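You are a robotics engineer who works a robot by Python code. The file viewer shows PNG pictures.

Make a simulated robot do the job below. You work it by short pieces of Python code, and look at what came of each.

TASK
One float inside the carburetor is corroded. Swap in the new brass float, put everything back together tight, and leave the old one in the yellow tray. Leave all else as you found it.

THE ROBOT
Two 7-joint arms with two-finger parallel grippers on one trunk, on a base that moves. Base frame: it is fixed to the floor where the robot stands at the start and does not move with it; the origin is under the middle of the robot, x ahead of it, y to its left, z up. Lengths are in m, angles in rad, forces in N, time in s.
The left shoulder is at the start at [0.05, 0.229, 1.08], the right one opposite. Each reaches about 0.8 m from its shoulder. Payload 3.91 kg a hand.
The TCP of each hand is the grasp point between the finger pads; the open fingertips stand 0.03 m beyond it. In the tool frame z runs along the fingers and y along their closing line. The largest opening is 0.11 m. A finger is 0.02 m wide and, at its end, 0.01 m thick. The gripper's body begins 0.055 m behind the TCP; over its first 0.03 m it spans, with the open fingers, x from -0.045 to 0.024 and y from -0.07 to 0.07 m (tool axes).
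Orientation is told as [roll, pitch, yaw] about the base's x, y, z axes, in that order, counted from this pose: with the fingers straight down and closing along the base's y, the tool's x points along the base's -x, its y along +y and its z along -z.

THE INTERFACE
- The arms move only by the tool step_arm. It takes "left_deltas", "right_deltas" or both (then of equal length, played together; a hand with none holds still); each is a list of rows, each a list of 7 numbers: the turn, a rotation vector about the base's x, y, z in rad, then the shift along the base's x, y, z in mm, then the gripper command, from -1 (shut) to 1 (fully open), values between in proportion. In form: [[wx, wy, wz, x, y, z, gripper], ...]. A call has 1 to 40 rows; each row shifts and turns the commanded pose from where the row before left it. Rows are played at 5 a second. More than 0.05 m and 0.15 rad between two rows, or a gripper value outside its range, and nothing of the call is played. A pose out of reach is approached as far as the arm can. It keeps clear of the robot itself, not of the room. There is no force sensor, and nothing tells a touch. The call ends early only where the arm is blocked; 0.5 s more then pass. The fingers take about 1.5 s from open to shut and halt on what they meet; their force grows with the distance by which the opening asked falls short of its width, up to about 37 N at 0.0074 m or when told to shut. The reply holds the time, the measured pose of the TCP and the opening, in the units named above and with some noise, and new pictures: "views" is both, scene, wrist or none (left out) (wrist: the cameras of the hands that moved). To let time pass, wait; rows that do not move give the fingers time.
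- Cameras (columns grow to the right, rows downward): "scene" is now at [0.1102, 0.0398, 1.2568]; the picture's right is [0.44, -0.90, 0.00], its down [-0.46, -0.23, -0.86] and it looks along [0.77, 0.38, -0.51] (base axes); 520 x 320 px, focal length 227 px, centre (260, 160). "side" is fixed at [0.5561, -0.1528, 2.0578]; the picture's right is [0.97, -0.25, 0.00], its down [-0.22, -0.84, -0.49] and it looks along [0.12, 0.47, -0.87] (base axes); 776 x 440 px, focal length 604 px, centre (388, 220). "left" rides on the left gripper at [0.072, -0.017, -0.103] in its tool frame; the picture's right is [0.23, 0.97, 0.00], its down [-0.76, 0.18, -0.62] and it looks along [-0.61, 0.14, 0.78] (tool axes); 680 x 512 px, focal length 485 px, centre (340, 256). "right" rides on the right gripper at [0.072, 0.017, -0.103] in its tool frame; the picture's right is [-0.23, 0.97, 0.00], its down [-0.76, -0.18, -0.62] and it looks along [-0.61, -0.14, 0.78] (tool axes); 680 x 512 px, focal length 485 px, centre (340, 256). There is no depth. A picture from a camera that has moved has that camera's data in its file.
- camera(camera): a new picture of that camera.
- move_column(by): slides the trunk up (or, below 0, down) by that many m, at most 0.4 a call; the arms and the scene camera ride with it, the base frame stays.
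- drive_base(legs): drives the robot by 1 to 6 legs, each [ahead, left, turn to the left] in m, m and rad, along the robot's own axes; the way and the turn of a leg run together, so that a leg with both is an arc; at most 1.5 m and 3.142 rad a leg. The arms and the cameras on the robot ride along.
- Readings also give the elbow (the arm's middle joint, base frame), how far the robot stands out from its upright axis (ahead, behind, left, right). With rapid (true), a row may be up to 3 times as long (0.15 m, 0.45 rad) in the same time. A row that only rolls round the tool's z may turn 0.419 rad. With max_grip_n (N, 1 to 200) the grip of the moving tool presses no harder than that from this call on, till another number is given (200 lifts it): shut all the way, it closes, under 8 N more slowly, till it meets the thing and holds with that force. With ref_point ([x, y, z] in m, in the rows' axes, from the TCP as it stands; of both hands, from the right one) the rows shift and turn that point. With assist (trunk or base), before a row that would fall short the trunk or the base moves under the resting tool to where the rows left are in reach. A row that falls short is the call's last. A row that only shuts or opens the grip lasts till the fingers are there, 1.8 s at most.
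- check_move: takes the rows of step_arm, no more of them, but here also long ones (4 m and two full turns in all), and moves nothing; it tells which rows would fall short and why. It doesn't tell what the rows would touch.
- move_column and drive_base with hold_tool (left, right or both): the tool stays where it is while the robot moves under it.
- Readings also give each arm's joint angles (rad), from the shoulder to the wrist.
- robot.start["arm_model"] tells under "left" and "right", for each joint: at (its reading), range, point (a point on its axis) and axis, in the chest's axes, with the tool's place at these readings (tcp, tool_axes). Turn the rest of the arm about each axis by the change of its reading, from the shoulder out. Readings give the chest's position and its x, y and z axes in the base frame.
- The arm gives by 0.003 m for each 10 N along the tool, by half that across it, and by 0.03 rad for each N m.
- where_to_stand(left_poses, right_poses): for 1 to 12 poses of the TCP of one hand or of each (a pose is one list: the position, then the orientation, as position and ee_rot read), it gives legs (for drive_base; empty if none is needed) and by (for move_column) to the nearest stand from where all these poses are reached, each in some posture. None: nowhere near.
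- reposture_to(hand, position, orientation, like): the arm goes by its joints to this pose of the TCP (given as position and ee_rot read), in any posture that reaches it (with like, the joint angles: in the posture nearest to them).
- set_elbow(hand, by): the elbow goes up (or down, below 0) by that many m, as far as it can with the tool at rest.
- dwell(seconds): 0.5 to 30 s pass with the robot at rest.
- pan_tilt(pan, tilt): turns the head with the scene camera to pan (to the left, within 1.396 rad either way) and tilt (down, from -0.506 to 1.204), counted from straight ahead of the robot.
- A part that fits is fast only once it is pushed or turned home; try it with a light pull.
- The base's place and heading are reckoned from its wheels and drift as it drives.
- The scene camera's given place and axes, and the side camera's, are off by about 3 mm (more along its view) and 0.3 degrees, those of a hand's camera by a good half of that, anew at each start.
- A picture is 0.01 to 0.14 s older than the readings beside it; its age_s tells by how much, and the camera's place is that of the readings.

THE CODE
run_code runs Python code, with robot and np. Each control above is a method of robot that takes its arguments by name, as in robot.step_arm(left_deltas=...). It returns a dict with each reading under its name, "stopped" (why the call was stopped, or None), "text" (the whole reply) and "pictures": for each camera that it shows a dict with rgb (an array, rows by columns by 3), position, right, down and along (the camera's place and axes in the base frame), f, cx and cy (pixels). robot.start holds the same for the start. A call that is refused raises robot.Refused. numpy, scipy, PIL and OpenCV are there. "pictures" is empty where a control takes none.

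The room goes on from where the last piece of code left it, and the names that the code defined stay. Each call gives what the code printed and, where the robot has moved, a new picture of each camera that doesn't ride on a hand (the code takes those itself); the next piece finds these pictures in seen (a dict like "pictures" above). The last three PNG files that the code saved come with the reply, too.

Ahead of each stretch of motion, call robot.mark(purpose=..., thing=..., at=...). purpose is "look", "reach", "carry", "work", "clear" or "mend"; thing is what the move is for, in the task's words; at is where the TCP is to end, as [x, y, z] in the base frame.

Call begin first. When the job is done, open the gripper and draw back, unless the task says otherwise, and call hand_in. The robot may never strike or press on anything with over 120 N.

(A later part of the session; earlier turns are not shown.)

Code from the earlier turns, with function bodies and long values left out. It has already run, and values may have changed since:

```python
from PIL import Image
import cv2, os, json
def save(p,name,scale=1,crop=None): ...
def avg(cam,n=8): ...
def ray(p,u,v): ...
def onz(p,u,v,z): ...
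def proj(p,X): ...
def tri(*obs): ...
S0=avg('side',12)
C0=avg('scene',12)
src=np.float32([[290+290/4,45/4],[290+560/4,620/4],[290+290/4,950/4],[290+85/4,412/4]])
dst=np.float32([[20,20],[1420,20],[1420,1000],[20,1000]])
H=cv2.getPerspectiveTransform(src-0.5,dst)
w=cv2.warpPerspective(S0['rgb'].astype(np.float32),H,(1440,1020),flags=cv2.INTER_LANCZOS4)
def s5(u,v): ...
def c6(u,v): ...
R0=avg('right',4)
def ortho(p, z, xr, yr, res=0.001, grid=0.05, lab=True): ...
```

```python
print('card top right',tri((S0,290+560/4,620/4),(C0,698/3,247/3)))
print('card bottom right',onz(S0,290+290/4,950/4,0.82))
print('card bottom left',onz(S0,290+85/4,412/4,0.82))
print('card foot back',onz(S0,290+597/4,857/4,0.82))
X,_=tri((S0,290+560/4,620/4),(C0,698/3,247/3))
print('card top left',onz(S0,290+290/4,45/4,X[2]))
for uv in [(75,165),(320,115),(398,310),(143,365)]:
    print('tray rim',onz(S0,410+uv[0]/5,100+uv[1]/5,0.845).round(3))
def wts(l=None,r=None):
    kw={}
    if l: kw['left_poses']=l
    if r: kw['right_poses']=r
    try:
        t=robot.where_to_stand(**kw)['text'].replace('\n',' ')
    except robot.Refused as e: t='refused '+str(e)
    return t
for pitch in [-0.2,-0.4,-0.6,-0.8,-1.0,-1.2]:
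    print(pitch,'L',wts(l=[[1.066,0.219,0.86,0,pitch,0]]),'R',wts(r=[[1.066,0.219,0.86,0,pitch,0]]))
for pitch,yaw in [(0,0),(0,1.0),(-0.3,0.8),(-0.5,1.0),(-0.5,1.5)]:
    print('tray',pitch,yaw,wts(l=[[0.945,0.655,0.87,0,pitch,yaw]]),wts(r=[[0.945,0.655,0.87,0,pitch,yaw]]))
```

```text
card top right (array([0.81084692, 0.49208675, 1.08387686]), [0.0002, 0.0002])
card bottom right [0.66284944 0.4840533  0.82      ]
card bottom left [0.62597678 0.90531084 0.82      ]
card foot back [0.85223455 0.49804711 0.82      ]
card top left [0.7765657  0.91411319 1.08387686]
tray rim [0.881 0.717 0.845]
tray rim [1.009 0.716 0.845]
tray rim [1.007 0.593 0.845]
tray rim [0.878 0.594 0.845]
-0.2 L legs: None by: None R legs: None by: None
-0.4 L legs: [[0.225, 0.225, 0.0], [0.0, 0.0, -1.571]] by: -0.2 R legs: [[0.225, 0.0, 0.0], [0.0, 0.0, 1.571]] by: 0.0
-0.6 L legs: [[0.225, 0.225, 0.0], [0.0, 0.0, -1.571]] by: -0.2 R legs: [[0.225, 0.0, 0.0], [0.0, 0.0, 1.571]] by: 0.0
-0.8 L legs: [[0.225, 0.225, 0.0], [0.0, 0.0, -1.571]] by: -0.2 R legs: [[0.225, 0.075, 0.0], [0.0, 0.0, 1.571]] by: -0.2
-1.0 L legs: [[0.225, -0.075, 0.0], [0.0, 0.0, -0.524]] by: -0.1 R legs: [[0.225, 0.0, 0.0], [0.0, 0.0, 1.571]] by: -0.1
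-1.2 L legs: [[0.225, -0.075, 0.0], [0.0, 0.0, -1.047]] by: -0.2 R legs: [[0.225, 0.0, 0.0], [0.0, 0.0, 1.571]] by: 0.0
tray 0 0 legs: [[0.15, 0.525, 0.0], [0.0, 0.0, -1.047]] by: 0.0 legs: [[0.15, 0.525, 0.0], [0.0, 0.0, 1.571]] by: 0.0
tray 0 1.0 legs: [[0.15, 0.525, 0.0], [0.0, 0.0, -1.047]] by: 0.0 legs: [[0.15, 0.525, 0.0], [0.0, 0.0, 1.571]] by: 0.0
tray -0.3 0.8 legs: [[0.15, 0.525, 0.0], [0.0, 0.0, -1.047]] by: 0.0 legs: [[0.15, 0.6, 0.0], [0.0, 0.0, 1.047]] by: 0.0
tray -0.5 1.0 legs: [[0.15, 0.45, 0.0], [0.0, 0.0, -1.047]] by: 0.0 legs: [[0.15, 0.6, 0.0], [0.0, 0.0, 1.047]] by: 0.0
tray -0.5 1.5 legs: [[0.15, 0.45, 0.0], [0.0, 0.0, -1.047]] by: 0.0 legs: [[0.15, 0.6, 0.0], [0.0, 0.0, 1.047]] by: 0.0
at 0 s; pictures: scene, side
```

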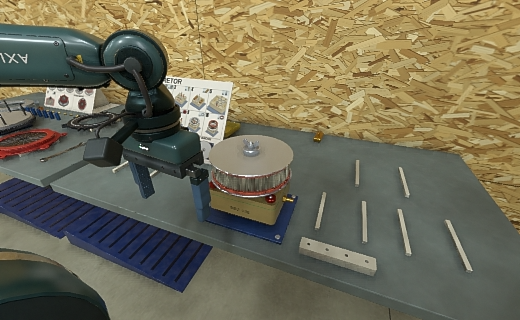

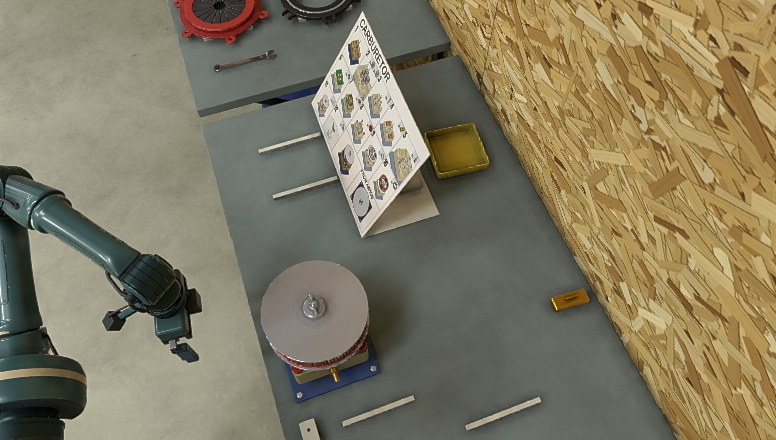

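```python
from scipy.spatial.transform import Rotation as Rot, Slerp
from scipy.optimize import least_squares
AM=robot.start['arm_model']
Rd=np.diag([-1.,1.,-1.])
def Rz(a): return Rot.from_rotvec([0,0,a]).as_matrix()
def Ry(a): return Rot.from_rotvec([0,a,0]).as_matrix()
def Rx(a): return Rot.from_rotvec([a,0,0]).as_matrix()
def rpy2R(r): return Rot.from_euler('xyz',r).as_matrix()@Rd
def R2rpy(R): return Rot.from_matrix(R@Rd.T).as_euler('xyz')
def fk(h,q):
    m=AM[h];R=np.eye(3);t=np.zeros(3);pts=[]
    for i in range(7):
        p=np.array(m['point'][i]);a=np.array(m['axis'][i]);a=a/np.linalg.norm(a)
        pts.append(R@p+t)
        Ri=Rot.from_rotvec(a*(q[i]-m['at'][i])).as_matrix()
        t=R@(p-Ri@p)+t;R=R@Ri
    return R@np.array(m['tcp'])+t,R@np.array(m['tool_axes']).T,np.array(pts)
def ik(h,pos,R,chest,head=0.,q0=None,elbow=None,we=0.05):
    m=AM[h];Rc=Rz(head);p=Rc.T@(np.array(pos)-chest);Rt=Rc.T@R
    lo,hi=np.array(m['range']).T
    q0=np.array(m['at'] if q0 is None else q0)
    def f(q):
        a,B,pts=fk(h,q)
        e=[(a-p)*10,Rot.from_matrix(B@Rt.T).as_rotvec()*2,(q-q0)[:6]*0.003]
        if elbow is not None: e.append((Rc@pts[3]+chest-np.array(elbow))*we)
        return np.concatenate(e)
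    s=least_squares(f,np.clip(q0,lo+1e-3,hi-1e-3),bounds=(lo,hi))
    a,B,pts=fk(h,s.x)
    return s.x,np.linalg.norm(a-p),np.linalg.norm(Rot.from_matrix(B@Rt.T).as_rotvec()),pts@Rc.T+chest
np.set_printoptions(precision=4,suppress=True,linewidth=160)
for cz in [1.08,1.2]:
  ch=np.array([0.19,0.27,cz]);print('chest',ch)
  for h,nm,p in [('left','nut',(0.529,0.27,1.04)),('left','hi',(0.529,0.27,1.16)),('left','D',(0.555,0.72,0.86)),('left','E',(0.52,0.5,0.86)),('left','F',(0.76,0.3,0.86)),
                 ('right','hi',(0.529,0.27,1.16)),('right','scr',(0.469,0.189,0.95)),('right','scr',(0.59,0.35,0.95)),('right','blk',(0.462,0.093,0.88)),('right','A',(0.61,0.04,0.86)),('right','B',(0.625,-0.16,0.86)),('right','C',(0.83,-0.045,0.86))]:
    q,ep,er,pts=ik(h,p,rpy2R([0,0,0]),ch)
    print(h,nm,q.round(2),round(ep,4),round(er,3),pts[3].round(2))
```

```text
chest [0.19 0.27 1.08]
left nut [-1.1   2.57  1.57  2.07 -1.11  1.4  -1.64] 0.0446 0.21 [0.48 0.65 1.2 ]
left hi [-0.81  2.57  1.57  1.89 -0.84  1.5  -1.76] 0.0529 0.251 [0.44 0.65 1.27]
left D [-0.3   1.81  0.03  1.91 -1.43  1.24 -2.79] 0.0 0.0 [0.28 0.8  1.15]
left E [-0.78  2.33  0.52  2.32 -1.42  0.94 -1.97] 0.0 0.0 [0.41 0.72 1.23]
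left F [-1.15  2.57  0.98  1.73 -1.29  0.83 -2.14] 0.1023 0.364 [0.49 0.65 1.18]
right hi [-0.81  2.57  1.57  1.89 -0.84  1.5  -1.76] 0.0529 0.251 [ 0.44 -0.11  1.27]
right scr [-1.15  2.57  1.42  2.33 -1.26  1.38 -1.44] 0.0021 0.01 [ 0.49 -0.11  1.19]
right scr [-1.15  2.57  1.32  2.07 -1.3   0.99 -1.71] 0.1012 0.407 [ 0.49 -0.11  1.19]
right blk [-0.75  2.47  0.66  2.51 -1.41  0.91 -1.66] 0.0 0.0 [ 0.42 -0.14  1.25]
right A [-0.88  2.49  0.56  1.97 -1.19  0.91 -2.24] 0.0 0.0 [ 0.45 -0.14  1.23]
right B [-0.74  2.12  0.3   1.69 -1.18  1.06 -2.84] 0.0 0.0 [ 0.37 -0.22  1.19]
right C [-1.15  2.57  0.64  1.16 -0.93  0.99 -2.87] 0.0403 0.164 [ 0.49 -0.12  1.17]
chest [0.19 0.27 1.2 ]
left nut [-1.15  2.57  1.28  2.19 -1.33  1.11 -1.6 ] 0.051 0.219 [0.49 0.65 1.3 ]
left hi [-1.1   2.57  1.57  2.07 -1.11  1.4  -1.64] 0.0446 0.21 [0.48 0.65 1.32]
left D [ 0.07  1.25 -0.3   1.79 -1.94  1.44 -2.84] 0.0 0.0 [0.27 0.79 1.1 ]
left E [-1.15  2.48  0.44  2.18 -1.81  0.68 -1.7 ] 0.0 0.0 [0.48 0.68 1.29]
left F [-1.15  2.57  0.75  1.81 -1.37  0.55 -2.1 ] 0.1547 0.395 [0.49 0.66 1.3 ]
right hi [-1.1   2.57  1.57  2.07 -1.11  1.4  -1.64] 0.0446 0.21 [ 0.48 -0.11  1.32]
right scr [-1.15  2.57  0.95  2.4  -1.61  0.96 -1.42] 0.0259 0.101 [ 0.49 -0.11  1.3 ]
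right scr [-1.15  2.57  1.03  2.14 -1.46  0.72 -1.68] 0.1333 0.422 [ 0.49 -0.11  1.3 ]
right blk [-1.15  2.57  0.53  2.39 -1.96  0.76 -1.35] 0.0056 0.018 [ 0.49 -0.12  1.29]
right A [-1.15  2.57  0.47  1.89 -1.41  0.64 -2.11] 0.0099 0.029 [ 0.49 -0.12  1.29]
right B [ 0.46  1.02 -0.51  1.57 -2.06  1.58 -2.89] 0.0 0.0 [ 0.33 -0.22  1.06]
right C [-1.15  2.57  0.4   1.36 -0.88  0.59 -2.84] 0.0894 0.252 [ 0.49 -0.12  1.29]
at 0 s; pictures: none, as the robot has not moved
```

```python
def margin(h,q,n=6):
    lo,hi=np.array(AM[h]['range']).T
    return np.minimum(q-lo,hi-q)[:n].min()
for h in ['left','right']:
    p,R,pts=fk(h,np.zeros(7)); print(h,p,R.round(2).tolist()); print(pts)
qb=np.array([1.5,0.8,-1.3,1.6,-1.3,1.4,-2.0])
for cz in [1.08,1.2,1.28]:
  ch=np.array([0.19,0.27,cz]);print('chest',ch)
  for h,nm,p in [('left','nut',(0.529,0.27,1.04)),('left','hi',(0.529,0.27,1.16)),('left','D',(0.555,0.72,0.86)),('left','E',(0.52,0.5,0.86)),('left','F',(0.76,0.3,0.86)),
                 ('right','hi',(0.529,0.27,1.16)),('right','scr',(0.469,0.189,0.95)),('right','scr',(0.59,0.35,0.95)),('right','blk',(0.462,0.093,0.88)),('right','A',(0.61,0.04,0.86)),('right','B',(0.625,-0.16,0.86)),('right','C',(0.83,-0.045,0.86))]:
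    q,ep,er,pts=ik(h,p,rpy2R([0,0,0]),ch,q0=qb)
    print(h,nm,q.round(2),round(ep,4),round(er,3),pts[3].round(2))
print(robot.check_move(left_deltas=[[0,0,0,0,0,80,1],[0,0,0,229,-20,0,1]])['text'])
print(robot.check_move(left_deltas=[[0,0,0,0,0,80,1],[0,0,0,40,-290,0,1]])['text'])
```

```text
left [ 0.05    0.229  -0.8001] [[-1.0, 0.0, 0.0], [0.0, 1.0, 0.0], [-0.0, 0.0, -1.0]]
[[ 0.05    0.1646  0.    ]
 [ 0.05    0.229   0.    ]
 [ 0.05    0.229  -0.093 ]
 [ 0.07    0.229  -0.31  ]
 [ 0.05    0.229  -0.4061]
 [ 0.05    0.229  -0.6101]
 [ 0.05    0.229  -0.6651]]
right [ 0.0502 -0.2291 -0.8   ] [[-1.0, 0.0, 0.0], [0.0, 1.0, -0.0], [-0.0, -0.0, -1.0]]
[[ 0.05   -0.1646  0.    ]
 [ 0.05   -0.229   0.    ]
 [ 0.05   -0.229  -0.093 ]
 [ 0.0701 -0.2291 -0.31  ]
 [ 0.0501 -0.2291 -0.4061]
 [ 0.0502 -0.2291 -0.61  ]
 [ 0.0501 -0.2291 -0.665 ]]
chest [0.19 0.27 1.08]
left nut [ 1.85  0.27 -1.36  1.85 -1.23  1.76 -1.5 ] 0.0 0.0 [0.53 0.56 1.17]
left hi [ 2.06  0.21 -1.25  1.58 -1.05  1.95 -1.58] 0.0 0.0 [0.51 0.55 1.23]
left D [ 1.36  1.54 -1.45  1.91 -1.61  1.49 -2.78] 0.0 0.0 [0.27 0.81 1.08]
left E [ 1.4   1.13 -1.5   2.32 -1.68  1.56 -1.96] 0.0 0.0 [0.39 0.77 1.06]
left F [ 1.53  0.11 -1.6   0.98 -1.59  1.52 -2.28] 0.0 0.0 [0.55 0.51 1.07]
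right hi [ 2.06  0.21 -1.25  1.58 -1.05  1.95 -1.58] 0.0 0.0 [ 0.51 -0.01  1.23]
right scr [ 1.67  0.56 -1.42  2.32 -1.37  1.66 -1.36] 0.0 0.0 [ 0.51 -0.11  1.11]
right scr [ 1.69  0.03 -1.52  1.52 -1.45  1.63 -1.65] 0.0 0.0 [0.55 0.05 1.12]
right blk [ 1.46  0.98 -1.5   2.51 -1.63  1.61 -1.62] 0.0 0.0 [ 0.43 -0.21  1.06]
right A [ 1.45  0.96 -1.52  1.97 -1.65  1.55 -2.14] 0.0 0.0 [ 0.43 -0.2   1.06]
right B [ 1.4   1.31 -1.46  1.69 -1.62  1.52 -2.76] 0.0 0.0 [ 0.34 -0.25  1.07]
right C [ 1.52  0.42 -1.57  0.57 -1.58  1.52 -3.  ] 0.0 0.0 [ 0.53 -0.07  1.07]
chest [0.19 0.27 1.2 ]
left nut [ 1.63  0.3  -1.53  1.97 -1.5   1.61 -1.46] 0.0 0.0 [0.54 0.57 1.22]
left hi [ 1.85  0.27 -1.36  1.85 -1.23  1.76 -1.5 ] 0.0 0.0 [0.53 0.56 1.29]
left D [ 1.17  1.44 -1.61  1.79 -1.73  1.15 -2.76] 0.0 0.0 [0.29 0.8  1.18]
left E [ 1.17  1.06 -1.68  2.18 -2.    1.32 -1.96] 0.0 0.0 [0.39 0.76 1.13]
left F [ 1.33  0.04 -1.67  0.81 -1.67  1.33 -2.35] 0.0 0.0 [0.54 0.49 1.12]
right hi [ 1.85  0.27 -1.36  1.85 -1.23  1.76 -1.5 ] 0.0 0.0 [ 0.53 -0.02  1.29]
right scr [ 1.42  0.57 -1.67  2.32 -1.79  1.53 -1.37] 0.0 0.0 [ 0.51 -0.11  1.16]
right scr [ 1.48  0.02 -1.66  1.52 -1.66  1.47 -1.64] 0.0 0.0 [0.55 0.05 1.17]
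right blk [ 1.19  0.95 -1.73  2.39 -2.07  1.42 -1.65] 0.0 0.0 [ 0.42 -0.2   1.12]
right A [ 1.24  0.91 -1.65  1.85 -1.86  1.31 -2.15] 0.0 0.0 [ 0.44 -0.19  1.13]
right B [ 1.21  1.22 -1.58  1.57 -1.7   1.22 -2.77] 0.0 0.0 [ 0.36 -0.24  1.16]
right C [ 1.33  0.37 -1.62  0.49 -1.57  1.28 -3.  ] 0.0071 0.039 [ 0.53 -0.05  1.13]
chest [0.19 0.27 1.28]
left nut [ 1.48  0.29 -1.65  1.96 -1.69  1.51 -1.46] 0.0 0.0 [0.54 0.57 1.25]
left hi [ 1.7   0.29 -1.47  1.95 -1.4   1.65 -1.47] 0.0 0.0 [0.54 0.57 1.32]
left D [ 1.03  1.31 -1.68  1.63 -1.77  0.95 -2.75] 0.0 0.0 [0.32 0.79 1.23]
left E [ 1.03  0.97 -1.75  2.   -2.15  1.16 -1.96] 0.0 0.0 [0.4  0.74 1.18]
left F [ 1.18 -0.11 -1.69  0.47 -1.69  1.2  -2.52] 0.0 0.0 [0.52 0.45 1.16]
right hi [ 1.7   0.29 -1.47  1.95 -1.4   1.65 -1.47] 0.0 0.0 [ 0.54 -0.03  1.32]
right scr [ 1.25  0.56 -1.8   2.22 -2.03  1.44 -1.41] 0.0 0.0 [ 0.5  -0.11  1.19]
right scr [ 1.34  0.   -1.75  1.43 -1.78  1.37 -1.67] 0.0 0.0 [0.54 0.06 1.2 ]
right blk [ 1.04  0.89 -1.82  2.21 -2.27  1.28 -1.67] 0.0 0.0 [ 0.42 -0.19  1.17]
right A [ 1.11  0.82 -1.71  1.69 -1.96  1.16 -2.17] 0.0 0.0 [ 0.44 -0.17  1.18]
right B [ 1.07  1.11 -1.63  1.41 -1.72  1.04 -2.8 ] 0.0 0.0 [ 0.38 -0.23  1.2 ]
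right C [ 1.21  0.32 -1.66  0.4  -1.57  1.1  -3.  ] 0.0187 0.094 [ 0.52 -0.04  1.17]
every row is in reach
left hand would fall short: row 2 (row 2: joint 2 at its end (1 is at the shoulder); short by 0.094 m and 0.0 rad; another posture of the arm reaches the last pose; with assist the robot looks for a place from which the rows are in reach)
at 0 s; pictures: scene, side
```

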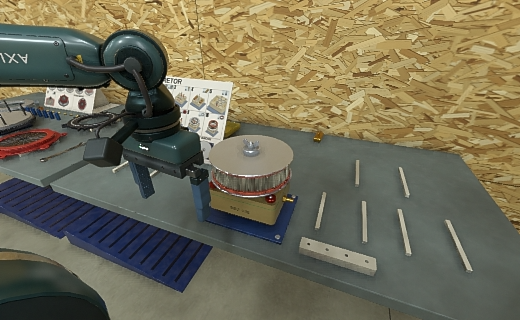

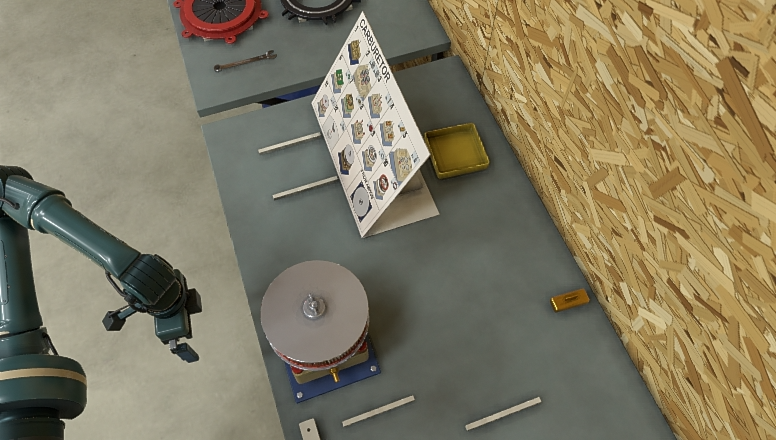

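```python
def show(r):
    print({k:r[k] for k in ['stopped','clock','left_position','left_ee_rot','left_width','right_position','right_ee_rot','right_width','robot x, y, heading','chest position'] if k in r})
robot.mark(purpose='reach',thing='wing nut on the air cleaner',at=[0.529,0.27,1.14])
r=robot.move_column(by=0.12); show(r)
r=robot.drive_base(legs=[[0.184,0.277,0.087]]); show(r)
r=robot.pan_tilt(pan=-0.1,tilt=0.88); print(r['text'])
last=r
```

```text
{'stopped': None, 'clock': 2.0, 'left_position': [0.2999, 0.2897, 1.1511], 'left_ee_rot': [0.001, 0.0, 0.0], 'left_width': 0.11, 'right_position': [0.2957, -0.3269, 1.1893], 'right_ee_rot': [0.0, 0.0, 0.001], 'right_width': 0.1099, 'robot x, y, heading': [-0.002, -0.0038, -0.002], 'chest position': [-0.0004, -0.0003, 1.1995]}
{'stopped': None, 'clock': 5.4, 'left_position': [0.4439, 0.6034, 1.1528], 'left_ee_rot': [-0.001, 0.002, 0.085], 'left_width': 0.11, 'right_position': [0.4915, -0.0122, 1.1899], 'right_ee_rot': [-0.002, 0.0, 0.087], 'right_width': 0.1099, 'robot x, y, heading': [0.1695, 0.2872, 0.082], 'chest position': [0.1706, 0.2884, 1.2]}
clock: 6.7
left_position: [0.4439, 0.6033, 1.153]
left_ee_rot: [-0.001, 0.002, 0.085]
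left_width: 0.11
left_joint angles: [-0.091, 2.07, 0.456, 2.271, -0.974, 1.496, -2.325]
left_elbow: [0.2105, 0.7896, 1.3521]
right_position: [0.4915, -0.0124, 1.1899]
right_ee_rot: [0.0, 0.0, 0.087]
right_width: 0.1099
right_joint angles: [0.091, 2.025, 0.361, 2.173, -0.941, 1.655, -2.45]
right_elbow: [0.2711, -0.2103, 1.3422]
trunk travel left (down, up): [-0.42, 0.083]
robot x, y, heading: [0.1696, 0.2874, 0.082]
stands out: [0.347, 0.295, 0.57, 0.578]
chest position: [0.1705, 0.2882, 1.2]
chest axes: [[0.9964, 0.0851, 0.0], [-0.0851, 0.9964, 0.0], [0.0, 0.0, 1.0]]
head pan, tilt: [-0.099, 0.878]
at 7 s; pictures: scene, side
```

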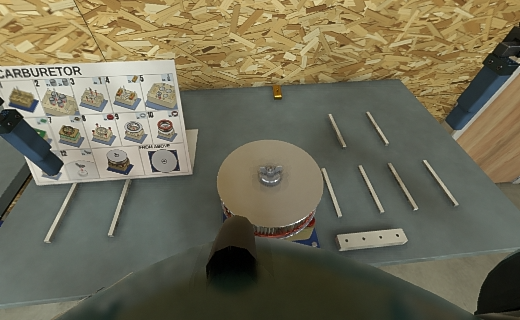

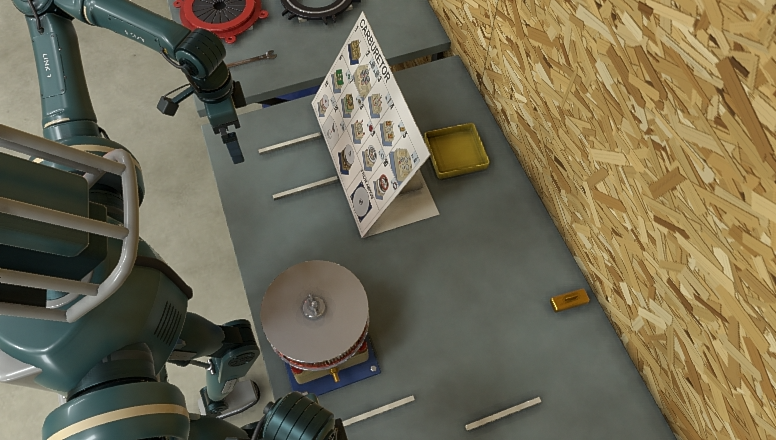

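```python
C1=avg('scene',12);L1=avg('left',3);R1=avg('right',3)
save(C1,'a.png',7,(0,55,200,195))
save(np.rot90(L1['rgb'],2),'b.png',1.5)
save(np.rot90(R1['rgb'],2),'c.png',1.5)
print(C1['position'],C1['along'])
```

```text
[0.2767 0.2897 1.3479] [ 0.6383 -0.0089 -0.7698]
at 7 s; pictures: a.png, b.png, c.png
```

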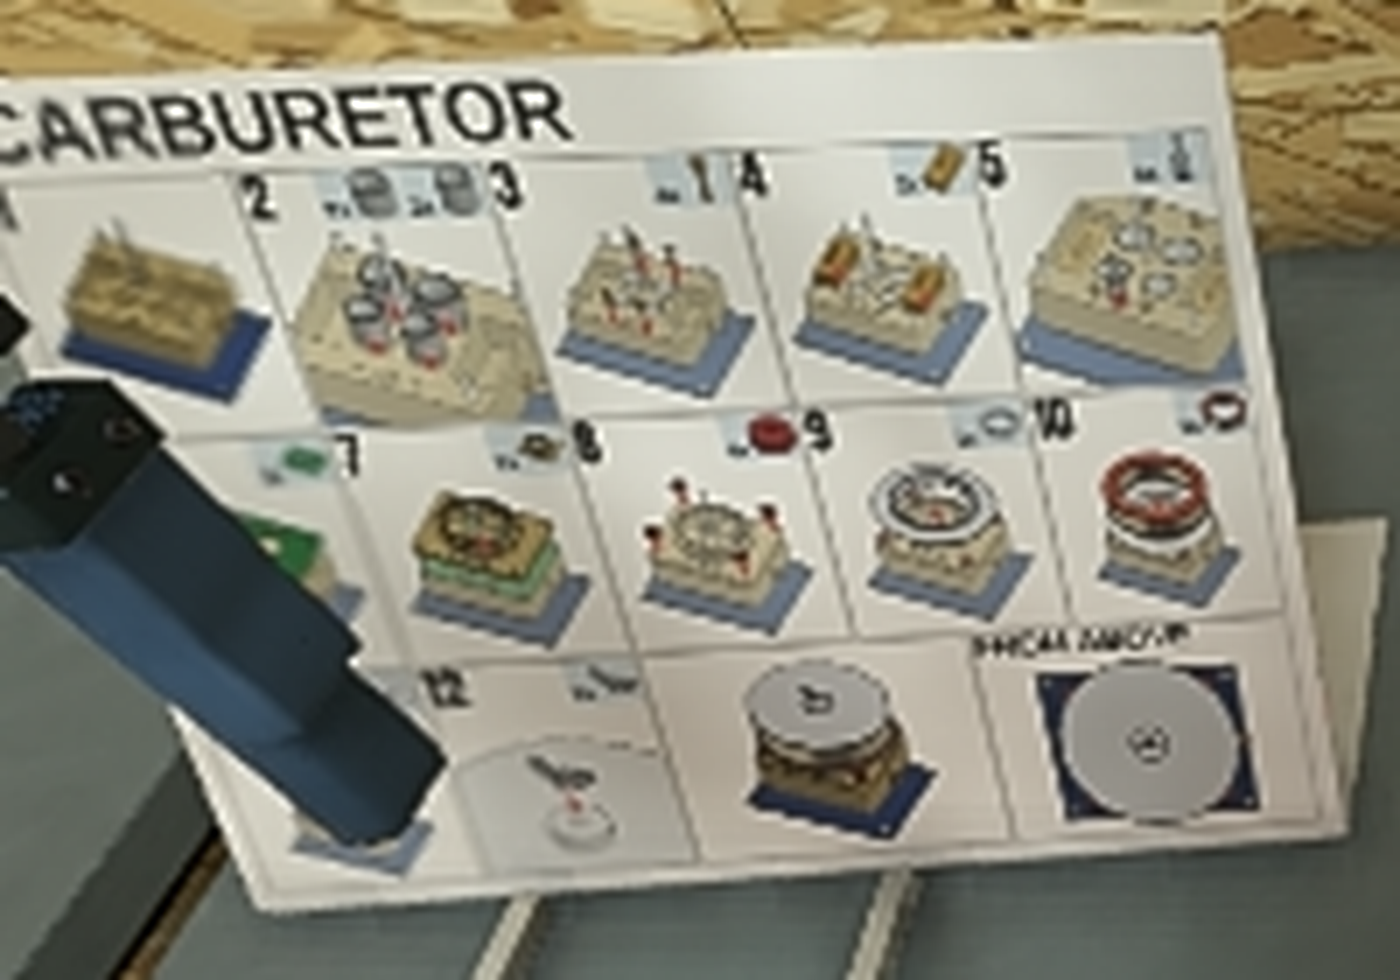

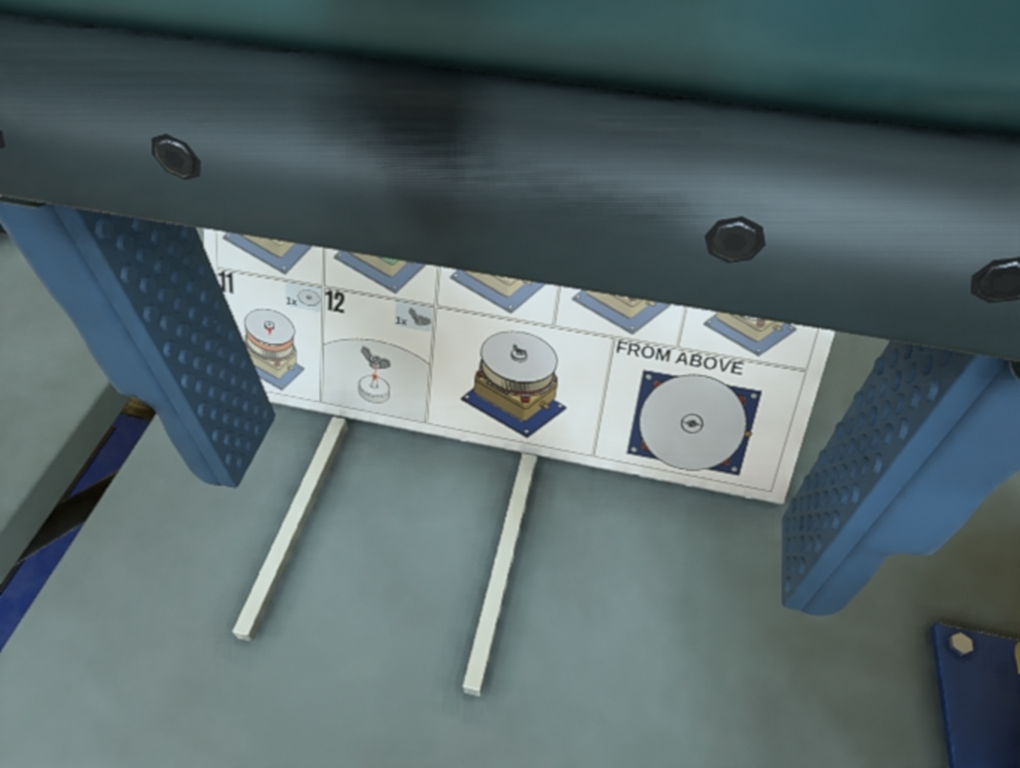

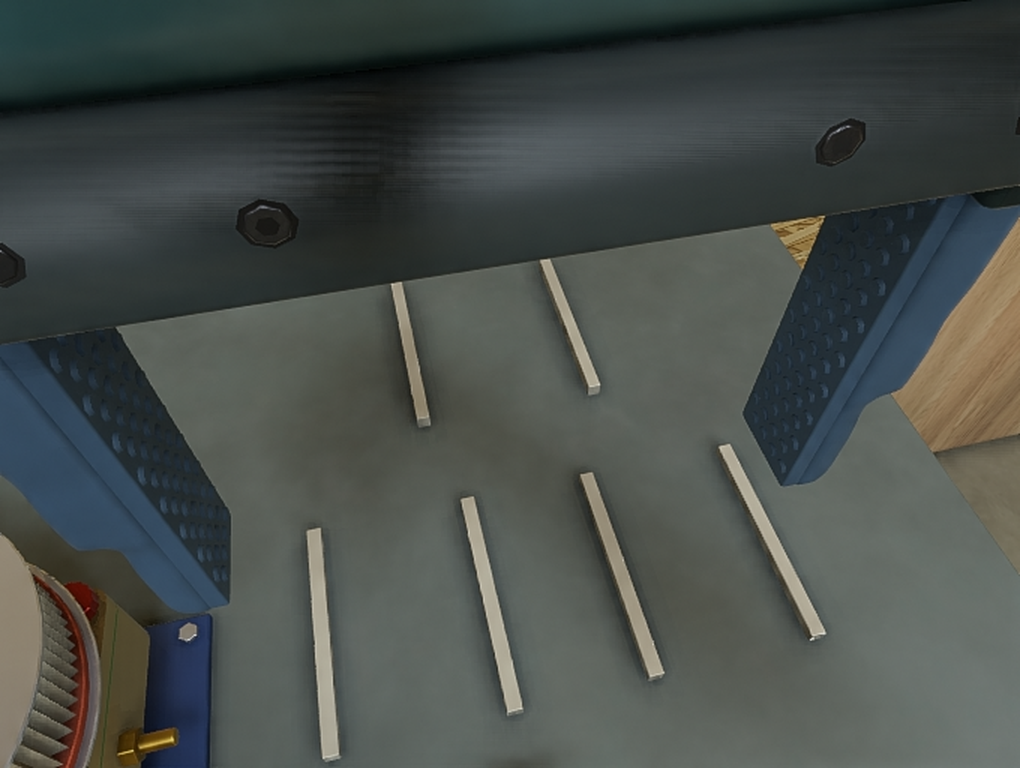

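```python
save(C1,'a.png',10,(210,135,330,255))
ch=np.array(last['chest position']);hd=0.085
tgt=np.array([0.529,0.27,1.14])
q,ep,er,pts=ik('left',tgt,rpy2R([0,0,0.195]),ch,hd,q0=qb,elbow=[0.5,0.57,1.25]);print(q,ep,er,pts[3])
qL=q
q0=np.array(last['left_joint angles'])
for s in np.linspace(0,1,11):
    p,R,pts=fk('left',q0+(q-q0)*s);print(round(s,1),Rz(hd)@p+ch,(Rz(hd)@R)[:,2],Rz(hd)@pts[3]+ch)
```

```text
[ 1.7416  0.1084 -1.3308  1.6994 -1.3638  1.8011 -1.3961] 4.7003041815037065e-07 2.9019504666576237e-06 [0.5035 0.5608 1.2575]
0.0 [0.4442 0.6022 1.1525] [-0.0006  0.     -1.    ] [0.21   0.7904 1.3539]
0.1 [0.4525 0.6286 1.1511] [ 0.0658 -0.1579 -0.9853] [0.186  0.8147 1.2991]
0.2 [0.4647 0.6389 1.14  ] [ 0.1108 -0.3151 -0.9426] [0.1843 0.8284 1.2391]
0.3 [0.4836 0.6297 1.1255] [ 0.1205 -0.457  -0.8813] [0.2053 0.8308 1.1826]
0.4 [0.5079 0.6006 1.1146] [ 0.0876 -0.5673 -0.8189] [0.2461 0.8216 1.1378]
0.5 [0.5324 0.554  1.1116] [ 0.0172 -0.6296 -0.7767] [0.3007 0.801  1.1108]
0.6 [0.5507 0.4947 1.1172] [-0.0717 -0.6307 -0.7727] [0.3611 0.7694 1.1054]
0.7 [0.558  0.4298 1.1277] [-0.1482 -0.5626 -0.8134] [0.4186 0.728  1.1217]
0.8 [0.5538 0.3665 1.1376] [-0.1773 -0.426  -0.8872] [0.4652 0.678  1.1566]
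0.9 [0.5418 0.3117 1.1421] [-0.1311 -0.2315 -0.964 ] [0.4947 0.6216 1.2044]
1.0 [0.529 0.27  1.14 ] [-0. -0. -1.] [0.5035 0.5608 1.2575]
at 7 s; pictures: a.png
```

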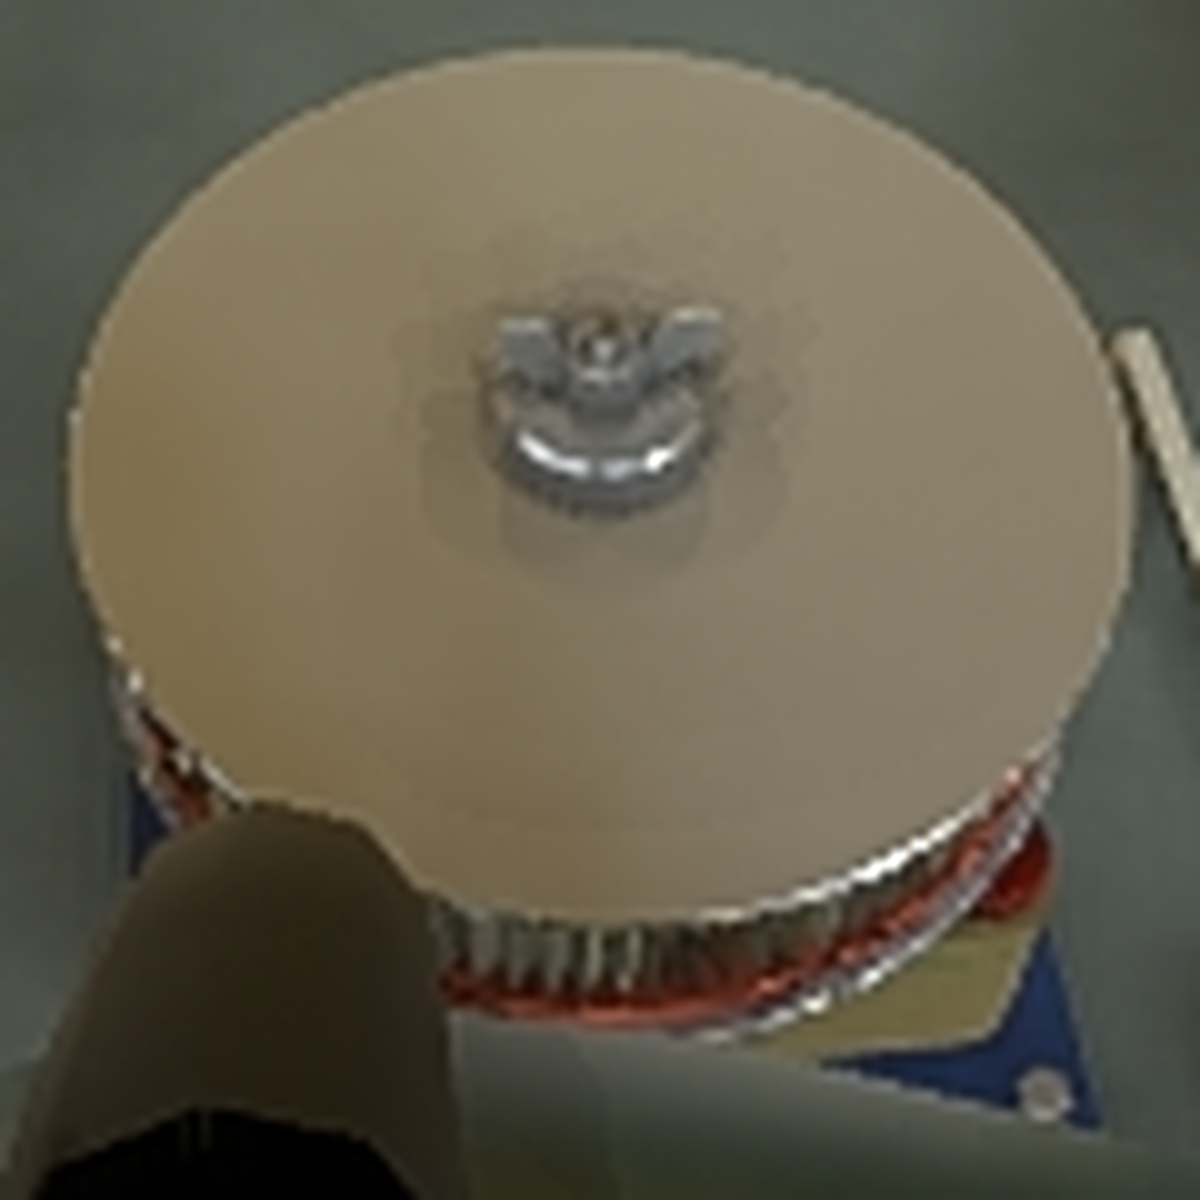

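```python
CMD={'left':None,'right':None}
LOG=[]
def upd(r):
    global last
    last=r;return r
def meas(h,r=None):
    r=r or last
    return np.array(r[h+'_position']),rpy2R(r[h+'_ee_rot'])
def snap(h,name=None,n=3):
    p=avg(h,n);p['hand']=h;p['tcp'],p['R']=meas(h);p['w']=last[h+'_width'];p['name']=name;p['q']=last[h+'_joint angles']
    LOG.append(p);return p
def up(p,name,scale=1.5,crop=None):
    im=np.rot90(np.asarray(p['rgb']),2)
    save(np.clip(im,0,255),name,scale,crop)
tgt=np.array([0.529,0.27,1.13])
robot.mark(purpose='reach',thing='wing nut',at=[0.529,0.27,1.04])
r=upd(robot.reposture_to(hand='left',position=tgt.tolist(),orientation=[0,0,0.07],like=qL.tolist()));print(r['text'])
CMD['left']=[tgt.copy(),rpy2R([0,0,0.07]),1.0]
W1=snap('left','nut hover');save(W1,'a.png',2)
print({k:W1[k] for k in ['position','right','down','along']})
```

```text
clock: 11.0
left_position: [0.5299, 0.2692, 1.1294]
left_ee_rot: [0.003, 0.004, 0.069]
left_width: 0.11
left_joint angles: [1.785, 0.122, -1.408, 1.71, -1.328, 1.728, -1.532]
left_elbow: [0.5026, 0.5674, 1.2688]
right_position: [0.4914, -0.0123, 1.1898]
right_ee_rot: [0.0, 0.0, 0.087]
right_width: 0.1099
right_joint angles: [0.091, 2.026, 0.36, 2.173, -0.941, 1.653, -2.452]
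right_elbow: [0.267, -0.2081, 1.3426]
trunk travel left (down, up): [-0.42, 0.083]
robot x, y, heading: [0.1696, 0.2874, 0.082]
stands out: [0.416, 0.295, 0.298, 0.578]
chest position: [0.1705, 0.2883, 1.2]
chest axes: [[0.9964, 0.0851, 0.0], [-0.0851, 0.9964, 0.0], [0.0, 0.0, 1.0]]
head pan, tilt: [-0.099, 0.878]
{'position': array([0.4597, 0.2476, 1.2329]), 'right': array([-0.2948,  0.9556,  0.0031]), 'down': array([0.7497, 0.2292, 0.6209]), 'along': array([ 0.5925,  0.1854, -0.784 ])}
at 11 s; pictures: scene, side, a.png
```

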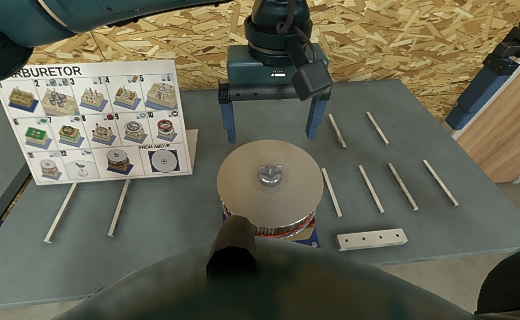

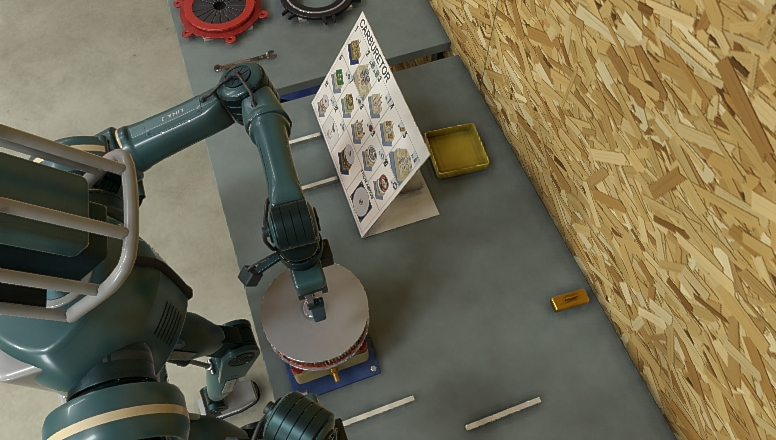

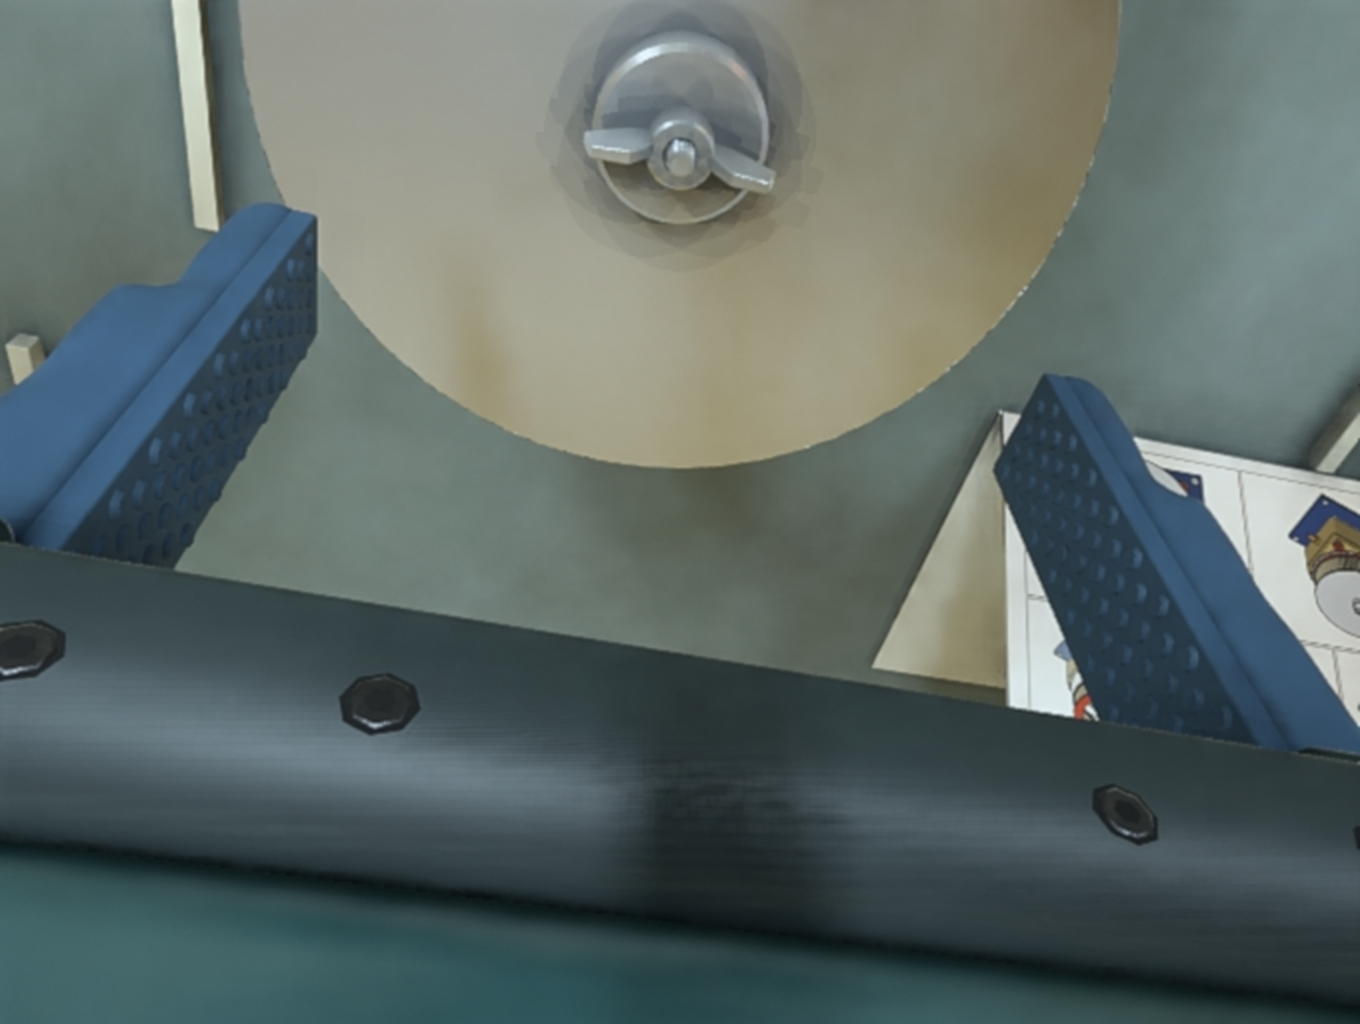

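```python
def zoom(p,name,box,s=8,pts=None,step=10,gain=None):
    u0,v0,u1,v1=[int(round(b)) for b in box]
    a=np.asarray(p['rgb'],np.float32)
    M=np.float32([[s,0,-u0*s+(s-1)/2],[0,s,-v0*s+(s-1)/2]])
    im=cv2.warpAffine(a,M,(int((u1-u0)*s),int((v1-v0)*s)),flags=cv2.INTER_CUBIC)
    if gain: 
        lo,hi=np.percentile(im,[0.5,99.5]);im=(im-lo)/(hi-lo)*255
    im=np.ascontiguousarray(np.clip(im,0,255).astype(np.uint8))
    for u in range((u0//step+1)*step,u1,step):
        cv2.line(im,(int((u-u0)*s),0),(int((u-u0)*s),8),(255,255,0),1);cv2.putText(im,str(u),(int((u-u0)*s)-12,20),0,0.4,(255,255,0),1)
    for v in range((v0//step+1)*step,v1,step):
        cv2.line(im,(0,int((v-v0)*s)),(8,int((v-v0)*s)),(255,255,0),1);cv2.putText(im,str(v),(10,int((v-v0)*s)+4),0,0.4,(255,255,0),1)
    if pts is not None:
        for u,v in np.asarray(pts).reshape(-1,2):
            if np.isfinite(u) and abs(u)<5000 and abs(v)<5000: cv2.circle(im,(int(round((u-u0)*s)),int(round((v-v0)*s))),2,(255,0,255),-1)
    if name: Image.fromarray(im).save(name)
    return im
def tool2w(p,X): return p['tcp']+np.asarray(X)@p['R'].T
fing=np.array([[sx*0.01,sy*0.055,z] for sx in(1,-1) for sy in(1,-1) for z in (0.03,0.02,0.0)])
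uv=proj(W1,tool2w(W1,fing));print(np.c_[fing,uv])
zoom(W1,'a.png',(280,5,400,125),9)
zoom(W1,'b.png',(100,85,200,205),9,uv)
zoom(W1,'c.png',(470,170,570,290),9,uv)
print(tri((W1,340.5,79.5),(C1,210+60.3,135+34.2),s5(370,316)))
print(tri((W1,340.5,79.5),(C1,210+60.3,135+34.2)))
```

```text
[[  0.01     0.055    0.03   517.1085 182.0599]
 [  0.01     0.055    0.02   526.6946 199.0286]
 [  0.01     0.055    0.     549.3678 239.1635]
 [  0.01    -0.055    0.03   156.3613 103.621 ]
 [  0.01    -0.055    0.02   145.1594 117.8757]
 [  0.01    -0.055    0.     118.0989 152.3107]
 [ -0.01     0.055    0.03   490.5106 232.5358]
 [ -0.01     0.055    0.02   498.0207 250.7124]
 [ -0.01     0.055    0.     515.5469 293.131 ]
 [ -0.01    -0.055    0.03   156.4664 165.8118]
 [ -0.01    -0.055    0.02   146.2371 182.2939]
 [ -0.01    -0.055    0.     121.9393 221.444 ]]
(array([0.527 , 0.2694, 1.0215]), [0.0004, 0.0022, 0.0026])
(array([0.5264, 0.2684, 1.0209]), [0.0009, 0.0009])
at 11 s; pictures: a.png, b.png, c.png
```

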